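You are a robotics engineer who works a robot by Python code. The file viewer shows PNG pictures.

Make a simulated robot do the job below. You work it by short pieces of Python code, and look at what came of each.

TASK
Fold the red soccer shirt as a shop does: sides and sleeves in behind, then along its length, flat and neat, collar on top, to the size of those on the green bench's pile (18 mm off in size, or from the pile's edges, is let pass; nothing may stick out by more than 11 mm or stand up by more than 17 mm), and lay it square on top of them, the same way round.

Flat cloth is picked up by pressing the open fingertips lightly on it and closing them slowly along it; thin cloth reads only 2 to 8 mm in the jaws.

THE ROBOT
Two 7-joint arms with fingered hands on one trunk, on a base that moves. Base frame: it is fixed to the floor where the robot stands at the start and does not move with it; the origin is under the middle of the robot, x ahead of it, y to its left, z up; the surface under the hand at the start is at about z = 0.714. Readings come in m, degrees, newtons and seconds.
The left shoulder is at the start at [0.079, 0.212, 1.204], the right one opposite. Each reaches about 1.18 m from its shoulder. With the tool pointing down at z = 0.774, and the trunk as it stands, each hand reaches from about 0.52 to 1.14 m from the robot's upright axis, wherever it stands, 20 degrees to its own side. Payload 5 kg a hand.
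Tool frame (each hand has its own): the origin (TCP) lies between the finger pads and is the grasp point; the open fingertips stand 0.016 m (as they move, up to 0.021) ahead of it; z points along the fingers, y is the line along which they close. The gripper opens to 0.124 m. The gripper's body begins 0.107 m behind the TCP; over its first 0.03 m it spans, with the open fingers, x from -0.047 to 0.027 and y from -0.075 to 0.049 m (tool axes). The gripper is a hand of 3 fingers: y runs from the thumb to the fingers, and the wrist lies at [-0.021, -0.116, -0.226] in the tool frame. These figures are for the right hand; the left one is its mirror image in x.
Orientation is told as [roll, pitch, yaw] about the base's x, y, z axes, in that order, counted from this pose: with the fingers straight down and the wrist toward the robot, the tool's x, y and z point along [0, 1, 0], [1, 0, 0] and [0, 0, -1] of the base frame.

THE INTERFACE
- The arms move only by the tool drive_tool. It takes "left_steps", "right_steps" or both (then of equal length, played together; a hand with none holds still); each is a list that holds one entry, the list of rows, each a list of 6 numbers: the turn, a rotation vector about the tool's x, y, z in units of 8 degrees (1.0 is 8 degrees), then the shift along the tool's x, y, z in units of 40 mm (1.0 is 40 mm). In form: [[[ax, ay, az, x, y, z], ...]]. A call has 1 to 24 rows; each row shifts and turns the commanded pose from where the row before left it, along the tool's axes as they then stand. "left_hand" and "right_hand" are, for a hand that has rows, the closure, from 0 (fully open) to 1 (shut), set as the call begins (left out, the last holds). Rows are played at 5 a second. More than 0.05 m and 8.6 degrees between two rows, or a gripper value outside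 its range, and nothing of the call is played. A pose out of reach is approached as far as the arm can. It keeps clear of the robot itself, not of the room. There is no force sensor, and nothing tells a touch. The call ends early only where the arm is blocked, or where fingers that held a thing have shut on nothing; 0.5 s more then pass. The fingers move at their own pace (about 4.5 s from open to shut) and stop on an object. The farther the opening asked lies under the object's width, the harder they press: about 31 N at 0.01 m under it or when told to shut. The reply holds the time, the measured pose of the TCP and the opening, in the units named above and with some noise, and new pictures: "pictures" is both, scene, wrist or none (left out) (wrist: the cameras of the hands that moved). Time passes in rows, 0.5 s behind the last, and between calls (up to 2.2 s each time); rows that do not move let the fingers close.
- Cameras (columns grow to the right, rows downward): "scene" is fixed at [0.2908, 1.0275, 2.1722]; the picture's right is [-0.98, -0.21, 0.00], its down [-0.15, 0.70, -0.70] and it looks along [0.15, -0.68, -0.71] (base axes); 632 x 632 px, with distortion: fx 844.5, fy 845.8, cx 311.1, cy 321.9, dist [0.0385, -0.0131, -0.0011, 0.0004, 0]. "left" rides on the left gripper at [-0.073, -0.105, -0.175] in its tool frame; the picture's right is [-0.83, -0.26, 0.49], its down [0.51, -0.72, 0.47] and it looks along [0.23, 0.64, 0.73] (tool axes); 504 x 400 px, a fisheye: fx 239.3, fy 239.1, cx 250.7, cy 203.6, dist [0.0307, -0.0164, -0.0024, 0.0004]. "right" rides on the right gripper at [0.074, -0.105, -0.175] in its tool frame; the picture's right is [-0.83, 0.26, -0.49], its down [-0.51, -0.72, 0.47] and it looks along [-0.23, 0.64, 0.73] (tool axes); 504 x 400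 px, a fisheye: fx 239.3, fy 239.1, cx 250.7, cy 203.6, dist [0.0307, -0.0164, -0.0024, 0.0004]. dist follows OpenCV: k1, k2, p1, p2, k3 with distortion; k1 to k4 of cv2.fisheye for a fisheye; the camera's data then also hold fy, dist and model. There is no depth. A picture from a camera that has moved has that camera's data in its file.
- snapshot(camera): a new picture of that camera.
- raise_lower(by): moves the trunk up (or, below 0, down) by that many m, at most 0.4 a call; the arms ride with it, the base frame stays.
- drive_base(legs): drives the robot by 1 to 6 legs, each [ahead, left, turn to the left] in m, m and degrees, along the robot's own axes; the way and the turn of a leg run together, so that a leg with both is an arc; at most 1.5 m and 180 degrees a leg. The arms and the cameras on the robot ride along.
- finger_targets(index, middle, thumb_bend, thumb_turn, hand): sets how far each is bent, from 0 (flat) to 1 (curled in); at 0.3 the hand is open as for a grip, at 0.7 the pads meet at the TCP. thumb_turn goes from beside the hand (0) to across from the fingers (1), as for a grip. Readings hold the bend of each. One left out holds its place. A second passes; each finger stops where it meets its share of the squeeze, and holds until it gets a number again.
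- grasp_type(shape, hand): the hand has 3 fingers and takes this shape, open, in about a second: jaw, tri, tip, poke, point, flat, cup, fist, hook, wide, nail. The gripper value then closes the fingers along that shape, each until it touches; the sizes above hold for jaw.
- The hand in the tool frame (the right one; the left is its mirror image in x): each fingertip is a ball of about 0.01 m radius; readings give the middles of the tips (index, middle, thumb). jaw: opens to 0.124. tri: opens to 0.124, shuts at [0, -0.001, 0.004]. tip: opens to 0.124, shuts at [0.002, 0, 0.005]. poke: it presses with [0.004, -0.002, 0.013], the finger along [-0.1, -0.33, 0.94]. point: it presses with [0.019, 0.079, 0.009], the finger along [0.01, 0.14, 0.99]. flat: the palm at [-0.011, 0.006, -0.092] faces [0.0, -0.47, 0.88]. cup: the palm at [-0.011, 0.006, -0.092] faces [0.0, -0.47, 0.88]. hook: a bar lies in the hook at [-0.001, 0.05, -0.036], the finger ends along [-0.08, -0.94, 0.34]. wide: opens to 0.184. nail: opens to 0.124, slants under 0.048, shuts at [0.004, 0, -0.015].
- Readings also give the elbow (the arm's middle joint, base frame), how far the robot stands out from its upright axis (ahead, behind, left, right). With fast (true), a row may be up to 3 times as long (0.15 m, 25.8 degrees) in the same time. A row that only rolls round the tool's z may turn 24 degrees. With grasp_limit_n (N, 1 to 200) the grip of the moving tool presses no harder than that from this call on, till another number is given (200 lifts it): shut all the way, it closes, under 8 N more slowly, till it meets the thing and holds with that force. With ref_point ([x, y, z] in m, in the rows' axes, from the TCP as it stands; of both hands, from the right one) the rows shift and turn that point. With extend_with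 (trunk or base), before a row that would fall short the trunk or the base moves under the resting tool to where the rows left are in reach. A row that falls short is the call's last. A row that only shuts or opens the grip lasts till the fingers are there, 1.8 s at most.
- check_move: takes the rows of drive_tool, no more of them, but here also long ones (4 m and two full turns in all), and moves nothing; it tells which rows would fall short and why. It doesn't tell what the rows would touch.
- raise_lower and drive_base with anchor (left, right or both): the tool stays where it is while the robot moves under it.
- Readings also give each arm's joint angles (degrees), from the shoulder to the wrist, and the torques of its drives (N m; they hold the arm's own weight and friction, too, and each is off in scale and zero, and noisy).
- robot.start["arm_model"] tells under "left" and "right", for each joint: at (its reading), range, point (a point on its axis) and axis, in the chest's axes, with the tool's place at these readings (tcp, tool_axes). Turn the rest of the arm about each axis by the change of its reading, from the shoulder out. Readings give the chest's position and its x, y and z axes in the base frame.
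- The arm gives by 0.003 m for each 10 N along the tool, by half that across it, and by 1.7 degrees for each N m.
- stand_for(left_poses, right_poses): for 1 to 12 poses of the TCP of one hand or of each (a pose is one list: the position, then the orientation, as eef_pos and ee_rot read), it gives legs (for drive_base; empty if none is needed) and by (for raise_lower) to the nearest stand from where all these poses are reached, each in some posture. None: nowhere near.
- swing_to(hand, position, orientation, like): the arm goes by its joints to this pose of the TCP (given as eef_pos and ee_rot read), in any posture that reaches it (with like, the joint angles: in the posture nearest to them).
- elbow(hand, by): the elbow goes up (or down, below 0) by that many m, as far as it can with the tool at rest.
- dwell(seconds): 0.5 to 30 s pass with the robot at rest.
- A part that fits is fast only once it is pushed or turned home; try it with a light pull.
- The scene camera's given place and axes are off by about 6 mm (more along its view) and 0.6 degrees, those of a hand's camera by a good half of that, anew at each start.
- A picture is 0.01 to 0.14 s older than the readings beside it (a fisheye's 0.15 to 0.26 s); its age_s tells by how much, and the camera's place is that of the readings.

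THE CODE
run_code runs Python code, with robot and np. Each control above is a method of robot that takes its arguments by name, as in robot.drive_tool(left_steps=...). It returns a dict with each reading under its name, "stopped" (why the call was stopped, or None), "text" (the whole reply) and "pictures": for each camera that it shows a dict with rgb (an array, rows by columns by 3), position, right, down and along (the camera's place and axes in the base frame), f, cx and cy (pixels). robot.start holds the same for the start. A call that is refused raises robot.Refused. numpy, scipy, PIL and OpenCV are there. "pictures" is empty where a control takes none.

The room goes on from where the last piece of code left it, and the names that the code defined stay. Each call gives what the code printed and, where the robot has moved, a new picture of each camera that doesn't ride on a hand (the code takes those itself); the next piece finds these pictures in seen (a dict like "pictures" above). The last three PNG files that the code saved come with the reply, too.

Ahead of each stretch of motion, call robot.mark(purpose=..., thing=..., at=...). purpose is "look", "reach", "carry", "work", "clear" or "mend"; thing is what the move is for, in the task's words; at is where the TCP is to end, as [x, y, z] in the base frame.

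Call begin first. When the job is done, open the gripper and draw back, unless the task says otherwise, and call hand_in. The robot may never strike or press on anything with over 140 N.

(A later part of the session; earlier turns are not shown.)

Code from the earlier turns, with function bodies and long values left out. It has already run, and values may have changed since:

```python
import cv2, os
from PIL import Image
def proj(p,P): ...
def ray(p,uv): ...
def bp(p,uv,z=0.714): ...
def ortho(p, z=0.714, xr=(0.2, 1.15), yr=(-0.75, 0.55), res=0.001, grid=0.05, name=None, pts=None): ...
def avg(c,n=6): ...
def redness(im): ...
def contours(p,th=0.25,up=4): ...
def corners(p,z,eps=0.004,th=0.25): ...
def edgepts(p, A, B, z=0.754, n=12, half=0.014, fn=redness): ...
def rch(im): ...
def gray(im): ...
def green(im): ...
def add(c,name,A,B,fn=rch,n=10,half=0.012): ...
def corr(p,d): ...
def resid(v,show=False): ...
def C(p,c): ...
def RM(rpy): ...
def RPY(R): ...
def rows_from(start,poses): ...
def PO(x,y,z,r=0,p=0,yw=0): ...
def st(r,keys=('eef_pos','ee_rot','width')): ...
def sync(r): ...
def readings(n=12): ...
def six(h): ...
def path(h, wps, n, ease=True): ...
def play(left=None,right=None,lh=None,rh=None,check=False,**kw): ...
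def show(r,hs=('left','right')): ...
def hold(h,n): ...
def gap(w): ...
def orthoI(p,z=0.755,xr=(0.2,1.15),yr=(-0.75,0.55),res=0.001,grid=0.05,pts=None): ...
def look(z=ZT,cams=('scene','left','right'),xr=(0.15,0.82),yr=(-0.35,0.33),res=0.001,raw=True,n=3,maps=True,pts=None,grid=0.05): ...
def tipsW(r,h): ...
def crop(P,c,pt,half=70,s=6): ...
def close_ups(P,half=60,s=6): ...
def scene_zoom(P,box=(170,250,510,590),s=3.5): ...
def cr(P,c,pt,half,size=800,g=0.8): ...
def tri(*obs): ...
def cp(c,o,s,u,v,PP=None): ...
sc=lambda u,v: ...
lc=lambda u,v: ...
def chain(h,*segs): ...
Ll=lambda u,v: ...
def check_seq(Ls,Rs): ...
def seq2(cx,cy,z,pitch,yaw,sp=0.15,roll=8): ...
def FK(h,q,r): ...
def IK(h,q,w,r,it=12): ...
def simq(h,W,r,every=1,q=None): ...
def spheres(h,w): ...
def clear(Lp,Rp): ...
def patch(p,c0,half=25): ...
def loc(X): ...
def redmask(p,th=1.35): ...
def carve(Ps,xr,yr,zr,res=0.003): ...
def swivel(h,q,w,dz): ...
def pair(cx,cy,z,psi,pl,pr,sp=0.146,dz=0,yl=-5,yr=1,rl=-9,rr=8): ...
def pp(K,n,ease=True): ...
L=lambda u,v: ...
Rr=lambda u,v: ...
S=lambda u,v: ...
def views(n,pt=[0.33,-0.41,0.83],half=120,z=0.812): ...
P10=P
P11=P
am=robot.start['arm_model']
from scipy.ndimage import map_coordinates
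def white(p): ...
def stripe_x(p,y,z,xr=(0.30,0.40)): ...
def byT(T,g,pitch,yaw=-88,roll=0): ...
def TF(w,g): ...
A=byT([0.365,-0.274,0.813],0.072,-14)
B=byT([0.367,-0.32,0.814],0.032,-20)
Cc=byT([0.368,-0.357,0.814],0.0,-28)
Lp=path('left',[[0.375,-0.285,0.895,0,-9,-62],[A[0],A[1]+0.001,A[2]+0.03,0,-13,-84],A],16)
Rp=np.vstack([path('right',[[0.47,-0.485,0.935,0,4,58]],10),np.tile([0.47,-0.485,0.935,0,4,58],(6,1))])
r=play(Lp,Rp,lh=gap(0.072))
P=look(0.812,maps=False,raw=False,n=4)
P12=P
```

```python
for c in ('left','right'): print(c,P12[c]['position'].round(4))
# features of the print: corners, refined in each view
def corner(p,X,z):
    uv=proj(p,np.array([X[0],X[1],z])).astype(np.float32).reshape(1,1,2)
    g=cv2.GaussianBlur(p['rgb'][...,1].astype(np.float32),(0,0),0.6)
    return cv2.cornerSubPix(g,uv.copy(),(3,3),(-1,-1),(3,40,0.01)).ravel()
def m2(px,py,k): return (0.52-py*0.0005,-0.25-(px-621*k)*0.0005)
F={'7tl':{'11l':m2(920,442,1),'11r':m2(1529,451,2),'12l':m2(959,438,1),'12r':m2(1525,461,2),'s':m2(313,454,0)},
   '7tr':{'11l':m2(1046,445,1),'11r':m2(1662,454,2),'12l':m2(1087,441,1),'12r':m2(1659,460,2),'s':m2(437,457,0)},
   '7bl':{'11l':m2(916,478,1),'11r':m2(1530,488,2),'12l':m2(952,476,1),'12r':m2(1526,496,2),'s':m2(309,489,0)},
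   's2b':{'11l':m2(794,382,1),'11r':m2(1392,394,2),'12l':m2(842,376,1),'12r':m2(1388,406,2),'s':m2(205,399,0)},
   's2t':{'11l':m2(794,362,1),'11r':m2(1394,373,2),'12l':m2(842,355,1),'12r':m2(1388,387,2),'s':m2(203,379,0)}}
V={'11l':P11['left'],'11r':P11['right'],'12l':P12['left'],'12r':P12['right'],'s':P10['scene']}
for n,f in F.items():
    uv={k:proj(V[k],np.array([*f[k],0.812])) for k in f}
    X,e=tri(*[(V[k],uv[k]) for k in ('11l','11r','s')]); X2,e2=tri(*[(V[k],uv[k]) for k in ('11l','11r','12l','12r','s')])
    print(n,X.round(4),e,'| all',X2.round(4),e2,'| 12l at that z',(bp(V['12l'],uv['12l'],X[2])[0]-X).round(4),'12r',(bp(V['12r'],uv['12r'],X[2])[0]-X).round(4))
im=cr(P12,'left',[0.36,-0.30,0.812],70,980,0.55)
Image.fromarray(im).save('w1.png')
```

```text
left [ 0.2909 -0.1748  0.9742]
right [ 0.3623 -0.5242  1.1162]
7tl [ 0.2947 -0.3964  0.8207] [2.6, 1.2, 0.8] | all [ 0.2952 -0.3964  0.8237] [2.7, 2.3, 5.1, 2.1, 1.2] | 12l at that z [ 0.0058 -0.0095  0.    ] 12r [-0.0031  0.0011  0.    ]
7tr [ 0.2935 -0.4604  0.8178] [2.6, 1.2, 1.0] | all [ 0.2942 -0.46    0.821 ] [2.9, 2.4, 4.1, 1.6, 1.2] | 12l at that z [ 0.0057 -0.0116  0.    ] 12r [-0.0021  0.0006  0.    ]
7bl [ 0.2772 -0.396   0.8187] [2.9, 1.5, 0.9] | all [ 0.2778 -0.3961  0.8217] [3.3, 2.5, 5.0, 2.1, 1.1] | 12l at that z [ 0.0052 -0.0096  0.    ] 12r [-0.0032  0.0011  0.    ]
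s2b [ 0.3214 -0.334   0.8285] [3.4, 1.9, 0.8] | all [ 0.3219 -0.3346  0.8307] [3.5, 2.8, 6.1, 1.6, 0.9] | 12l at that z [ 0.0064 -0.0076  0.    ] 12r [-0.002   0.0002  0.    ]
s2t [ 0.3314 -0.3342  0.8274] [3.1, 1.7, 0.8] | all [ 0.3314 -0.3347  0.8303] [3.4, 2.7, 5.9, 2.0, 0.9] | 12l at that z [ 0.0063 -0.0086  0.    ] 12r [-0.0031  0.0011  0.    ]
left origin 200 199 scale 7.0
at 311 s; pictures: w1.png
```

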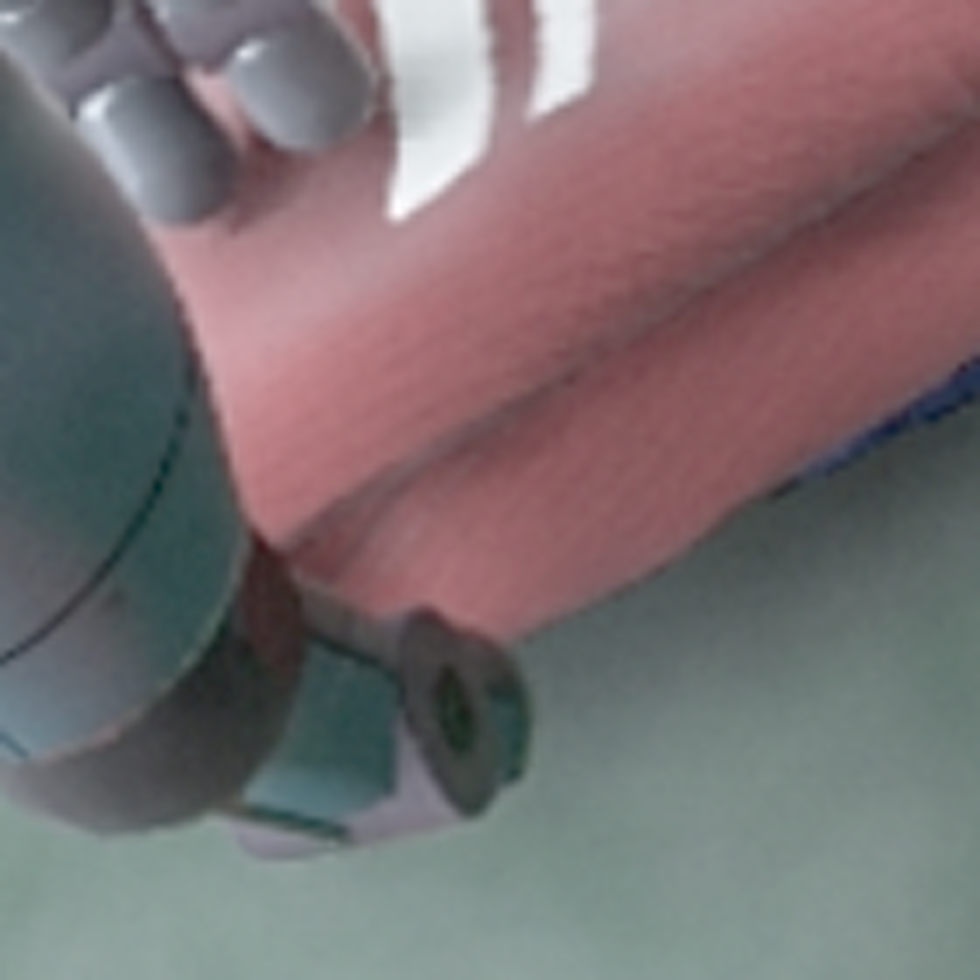

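```python
B=byT([0.365,-0.324,0.8135],0.032,-20); print(TF(B,0.032))
Lp=path('left',[B],8,ease=False)
r=play(Lp,None,lh=gap(0.032)); show(r,('left',)); print(tipsW(r,'left').round(4))
P=look(0.812,maps=False,raw=False,n=4); P13=P
views(104,pt=[0.34,-0.37,0.82],half=120)
```

```text
(array([ 0.365 , -0.324 ,  0.8135]), array([ 0.3697, -0.3734,  0.8304]))
t 313.4 None
left cmd [ 0.3658 -0.3475  0.8263] [  0. -20. -88.] | is [0.3659, -0.3475, 0.8287] [0.1, -19.8, -88.0] w 0.0192
   tips [[-0.0086, 0.0164, 0.0039], [0.0149, 0.019, 0.0038], [-0.0008, -0.0166, 0.0031]] bend [0.66, 0.65, 0.64, 1.0]
   q [72.7, 8.4, -79.0, 82.6, 77.5, -36.2, -29.7] tau [29.11, -6.94, 17.4, 8.07, 0.28, 1.78, 0.46] elb [0.209, 0.2459, 1.0288]
[[ 0.3579 -0.3645  0.8306]
 [ 0.3815 -0.3661  0.8316]
 [ 0.3646 -0.333   0.8202]]
left origin 157 104 scale 3.6666666666666665
right origin -13 75 scale 3.6666666666666665
scene origin 359 226 scale 7.0
at 313 s; pictures: scene, v104a.png, v104b.png, v104c.png
```

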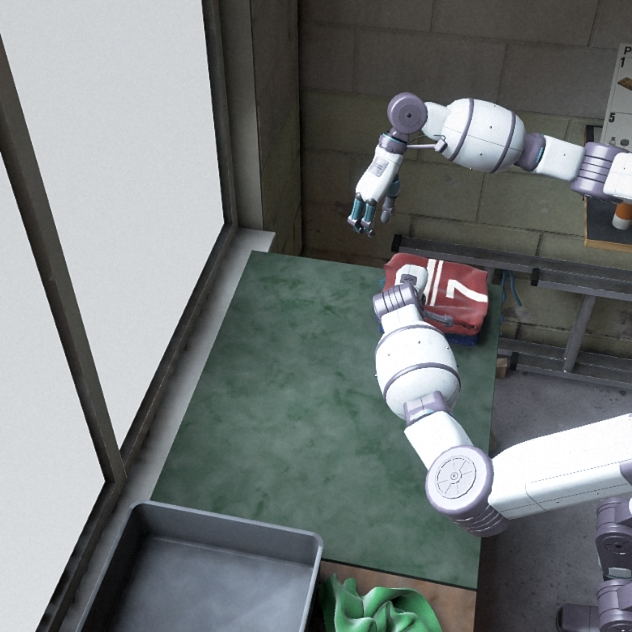

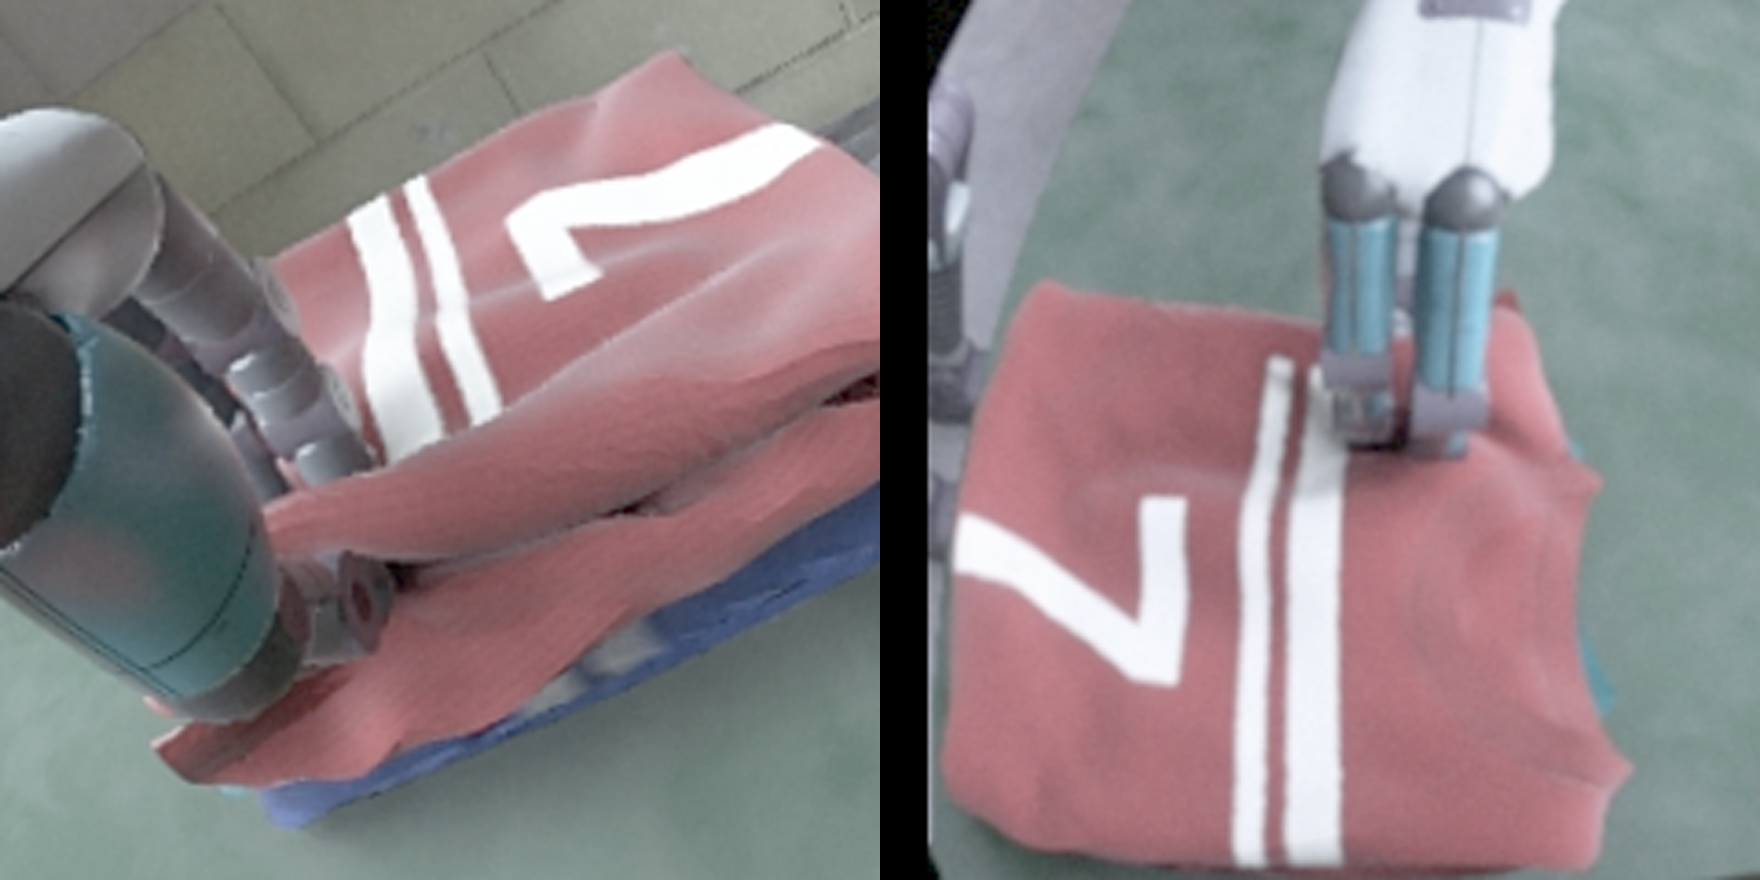

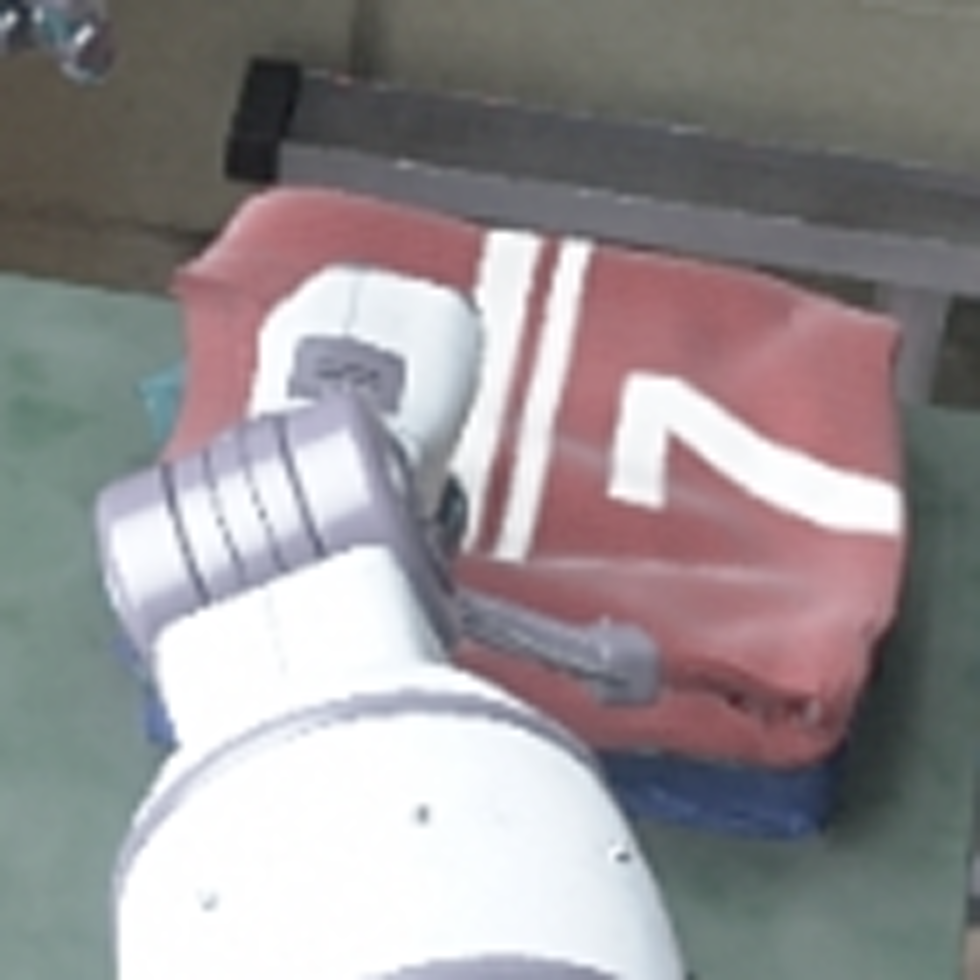

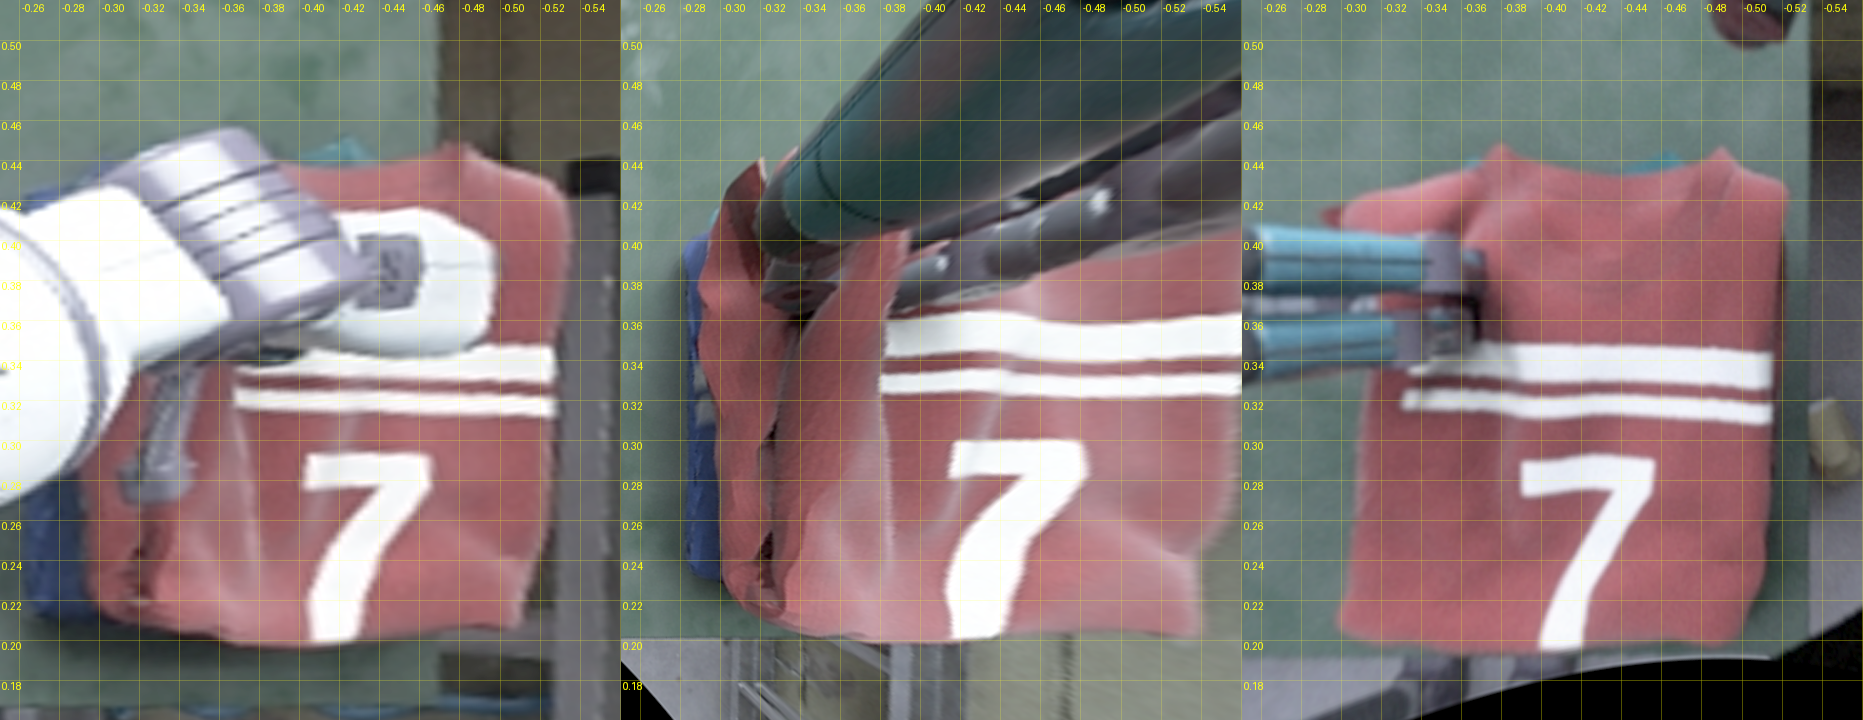

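```python
C1=byT([0.365,-0.338,0.8135],0.001,-27); C2=byT([0.365,-0.346,0.813],0.001,-30); print(TF(C2,0.001))
Lp=path('left',[C1,C2],6,ease=False)
r=play(Lp,None,lh=1.0); show(r,('left',)); print(tipsW(r,'left').round(4))
P=look(0.812,maps=False,raw=False,n=4); P14=P
views(105,pt=[0.34,-0.37,0.82],half=120)
```

```text
(array([ 0.365, -0.346,  0.813]), array([ 0.3687, -0.3648,  0.8228]))
t 315.1 None
left cmd [ 0.3653 -0.3535  0.822 ] [  0. -30. -88.] | is [0.3657, -0.3526, 0.8242] [0.1, -29.8, -88.1] w 0.008
   tips [[-0.0125, 0.0123, 0.0045], [0.0153, 0.0104, 0.003], [-0.0021, -0.0097, 0.0009]] bend [0.7, 0.7, 0.67, 1.0]
   q [67.0, 9.4, -74.9, 81.3, 89.1, -30.3, -46.2] tau [26.56, -6.94, 14.74, 8.2, 0.33, 1.27, 0.5] elb [0.1798, 0.255, 0.994]
[[ 0.3536 -0.3659  0.8264]
 [ 0.3813 -0.3626  0.8268]
 [ 0.3633 -0.3447  0.8186]]
left origin 156 107 scale 3.6666666666666665
right origin -13 75 scale 3.6666666666666665
scene origin 359 226 scale 7.0
at 315 s; pictures: scene, v105a.png, v105b.png, v105c.png
```

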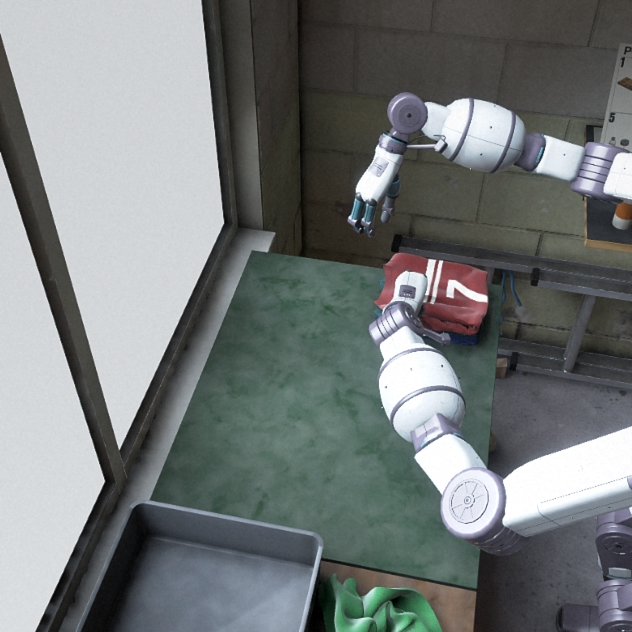

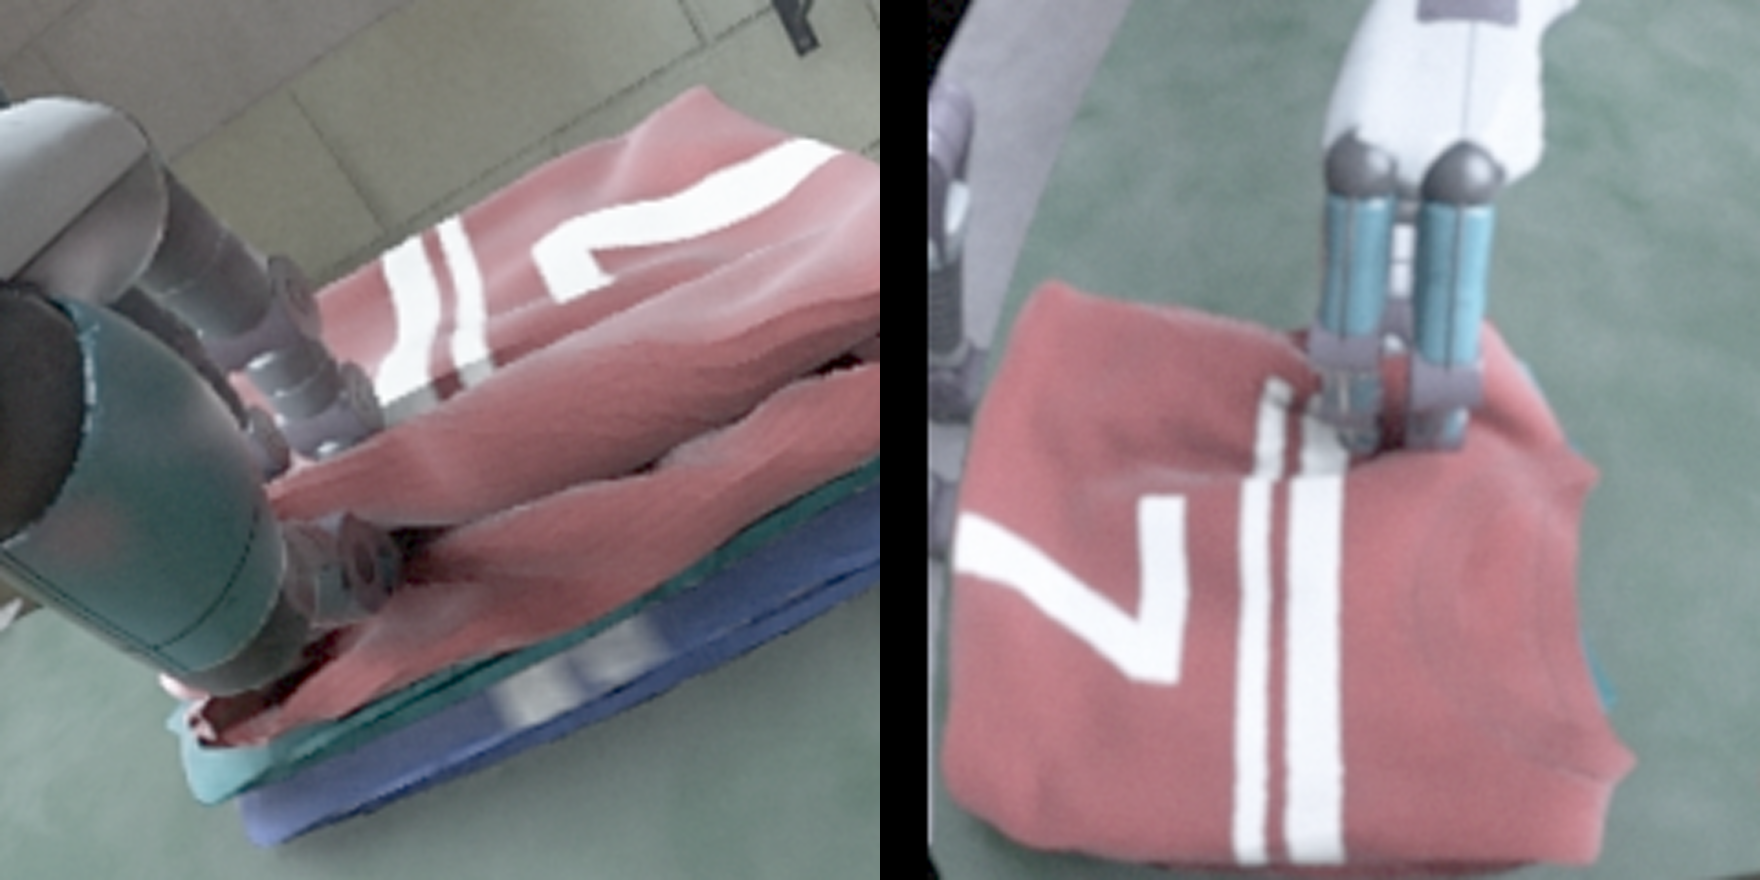

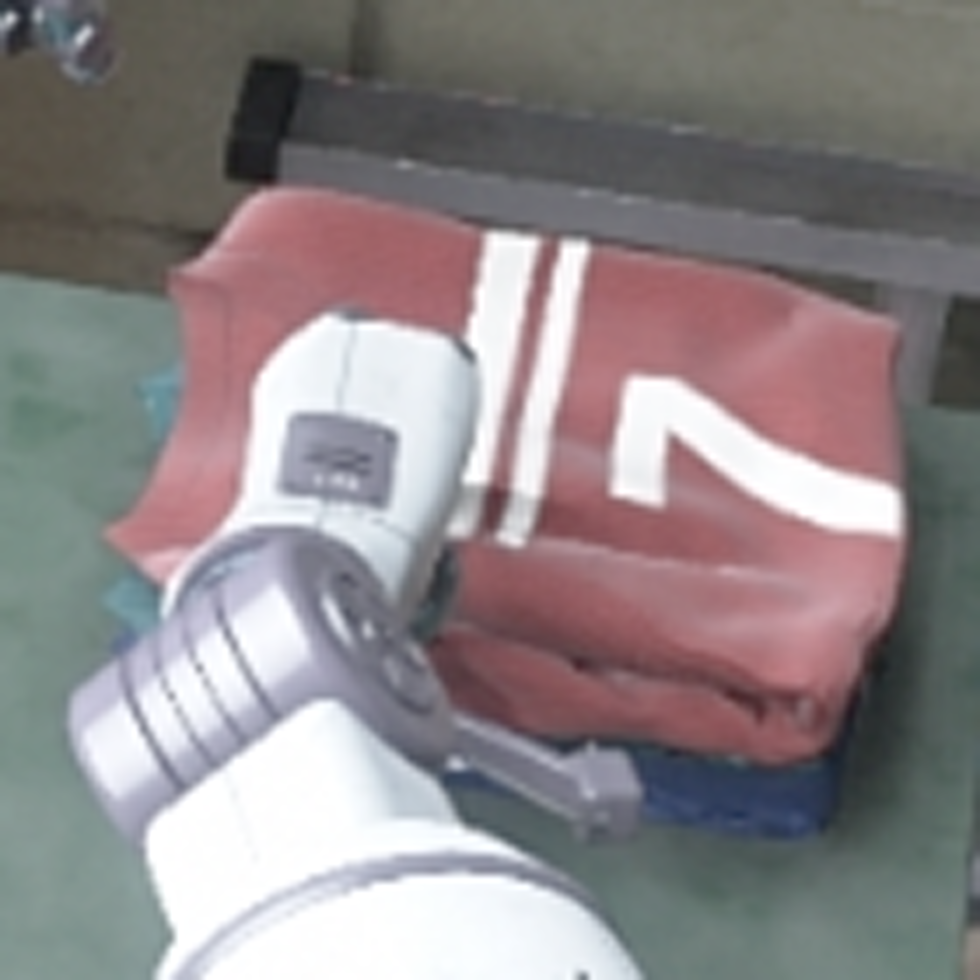

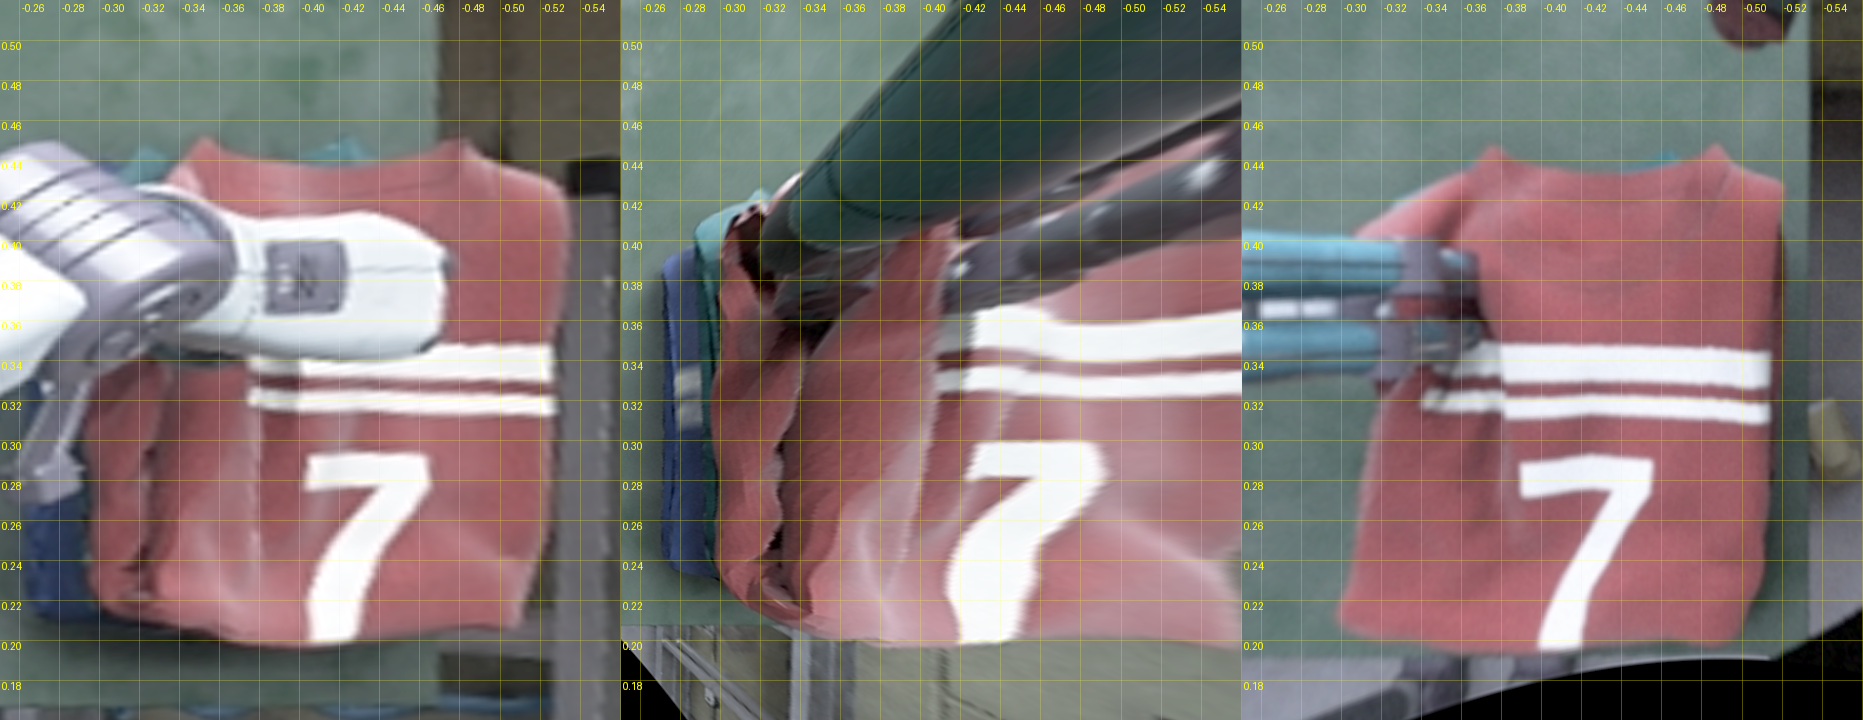

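```python
print(P14['left']['position'].round(4))
Image.fromarray(np.hstack([cr(P13,'left',[0.365,-0.325,0.812],65,930,0.5),cr(P14,'left',[0.365,-0.325,0.812],65,930,0.5)])).save('w2.png')
Image.fromarray(cv2.resize((255*(P14['left']['rgb']/255.)**0.6).astype(np.uint8),None,fx=3,fy=3,interpolation=cv2.INTER_CUBIC)).save('w3.png')
s=robot.snapshot(camera='left'); print([k for k in s.keys()]); print(s['text'][:600])
```

```text
[ 0.2889 -0.1748  0.9224]
left origin 199 210 scale 7.153846153846154
left origin 192 210 scale 7.153846153846154
['stopped', 'text', 'taken', 'pictures']
taken
at 315 s; pictures: w2.png, w3.png
```

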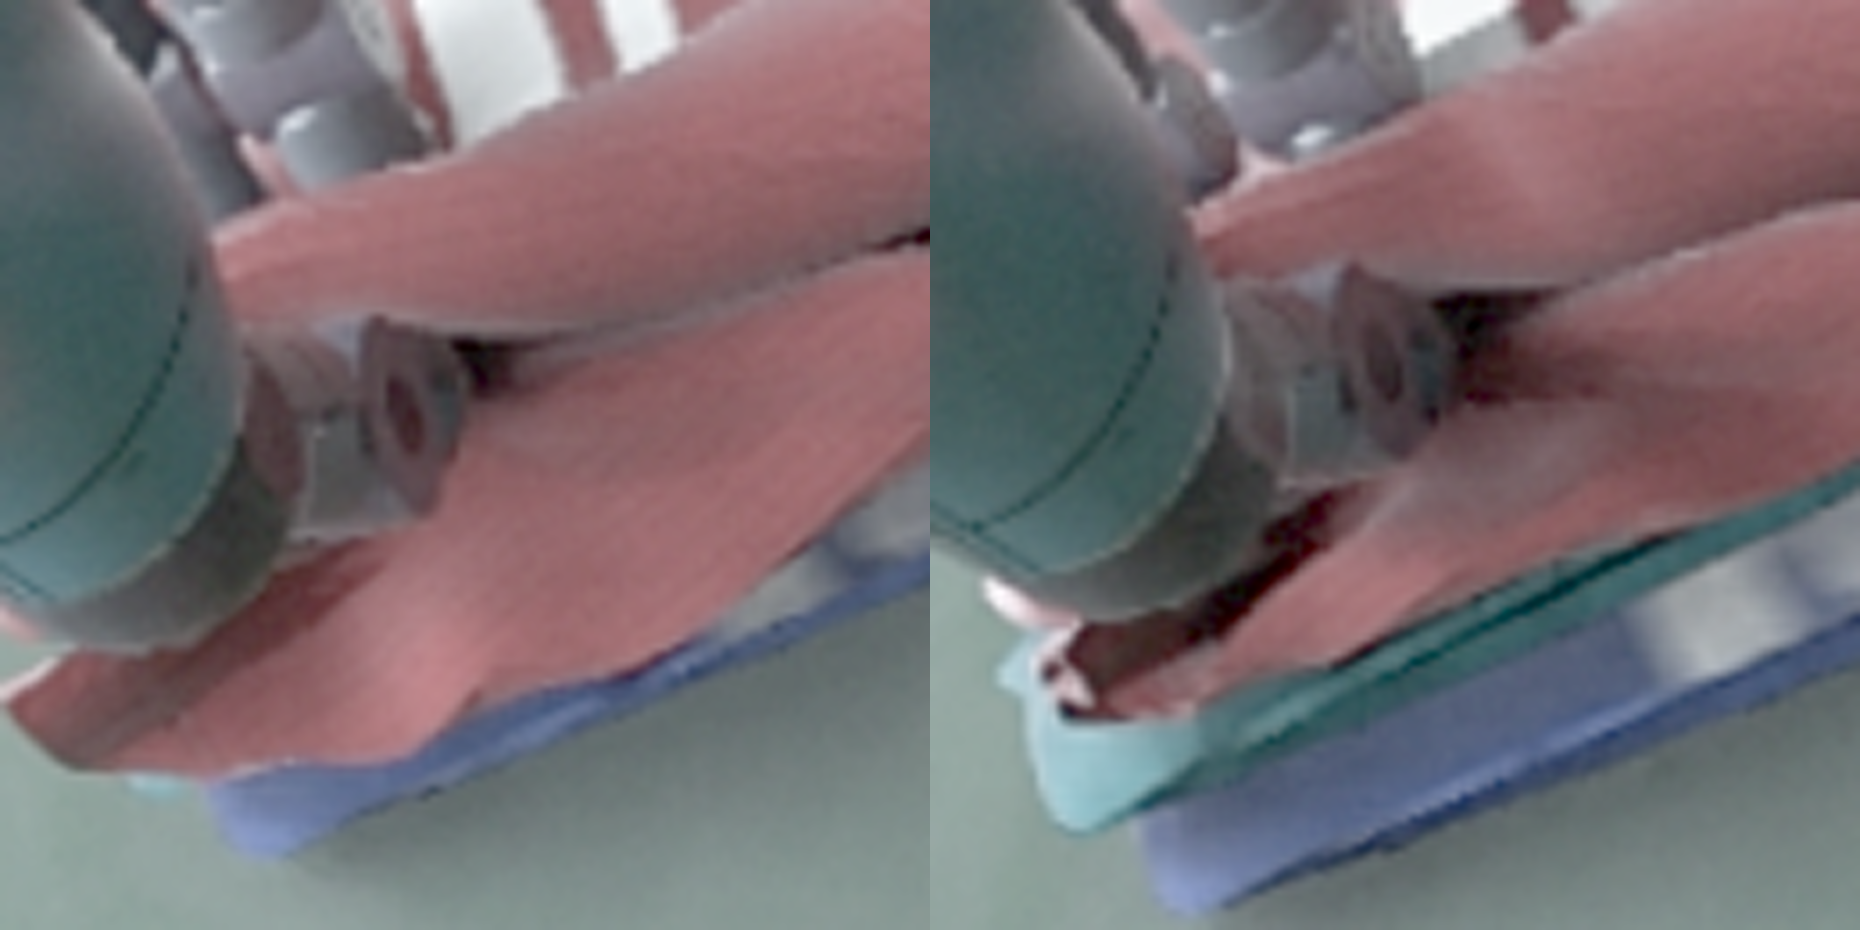

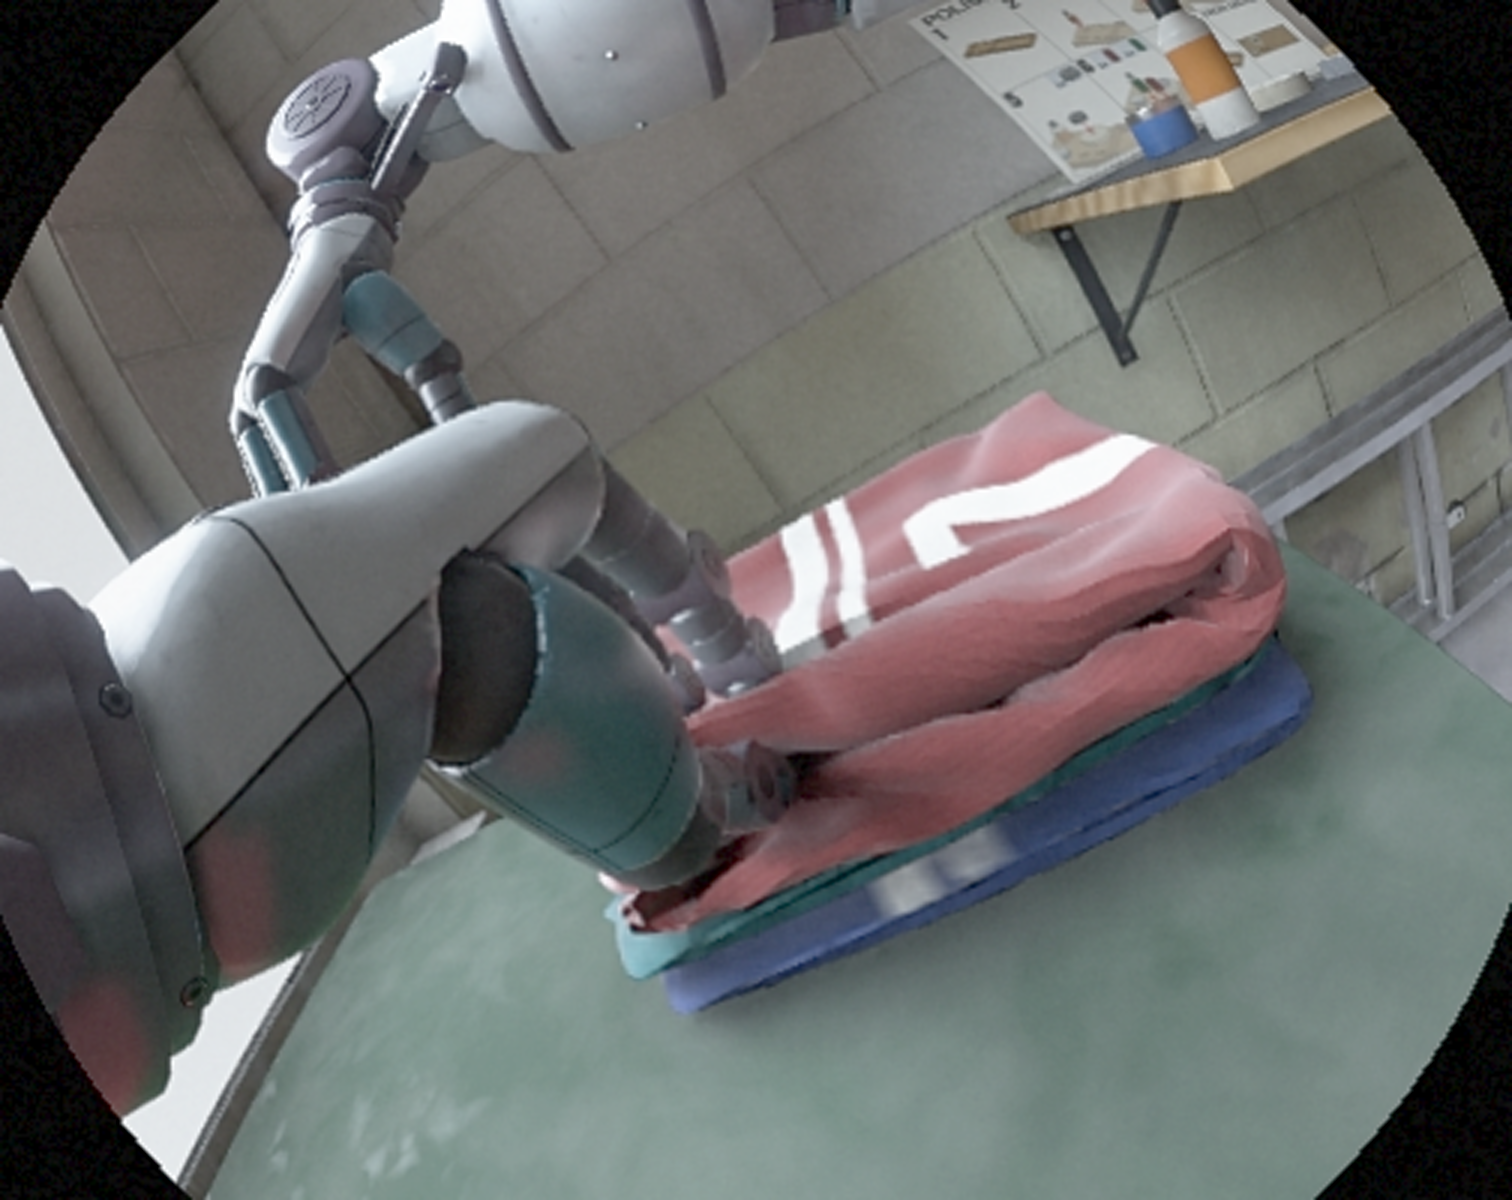

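```python
Lp=path('left',[[0.3655,-0.350,0.836,0,-33,-88],[0.366,-0.336,0.847,0,-36,-88]],7)
r=play(Lp,None); show(r,('left',)); print(tipsW(r,'left').round(4))
P=look(0.812,maps=False,raw=False,n=4); P15=P
views(106,pt=[0.34,-0.37,0.82],half=120)
```

```text
t 317.1 None
left cmd [ 0.366 -0.336  0.847] [  0. -36. -88.] | is [0.3659, -0.3362, 0.8493] [-0.2, -36.0, -88.0] w 0.0058
   tips [[-0.0036, 0.0133, 0.004], [0.0161, 0.0099, 0.0041], [0.0006, -0.0091, 0.0023]] bend [0.68, 0.7, 0.68, 1.0]
   q [63.4, 11.7, -69.7, 84.1, 95.8, -30.7, -54.7] tau [27.41, -6.26, 15.37, 8.95, 0.57, 1.21, 0.39] elb [0.1598, 0.275, 0.9761]
[[ 0.3627 -0.3494  0.8539]
 [ 0.3823 -0.3461  0.8518]
 [ 0.3663 -0.3302  0.8421]]
left origin 170 120 scale 3.6666666666666665
right origin -13 75 scale 3.6666666666666665
scene origin 359 226 scale 7.0
at 317 s; pictures: scene, v106a.png, v106b.png, v106c.png
```

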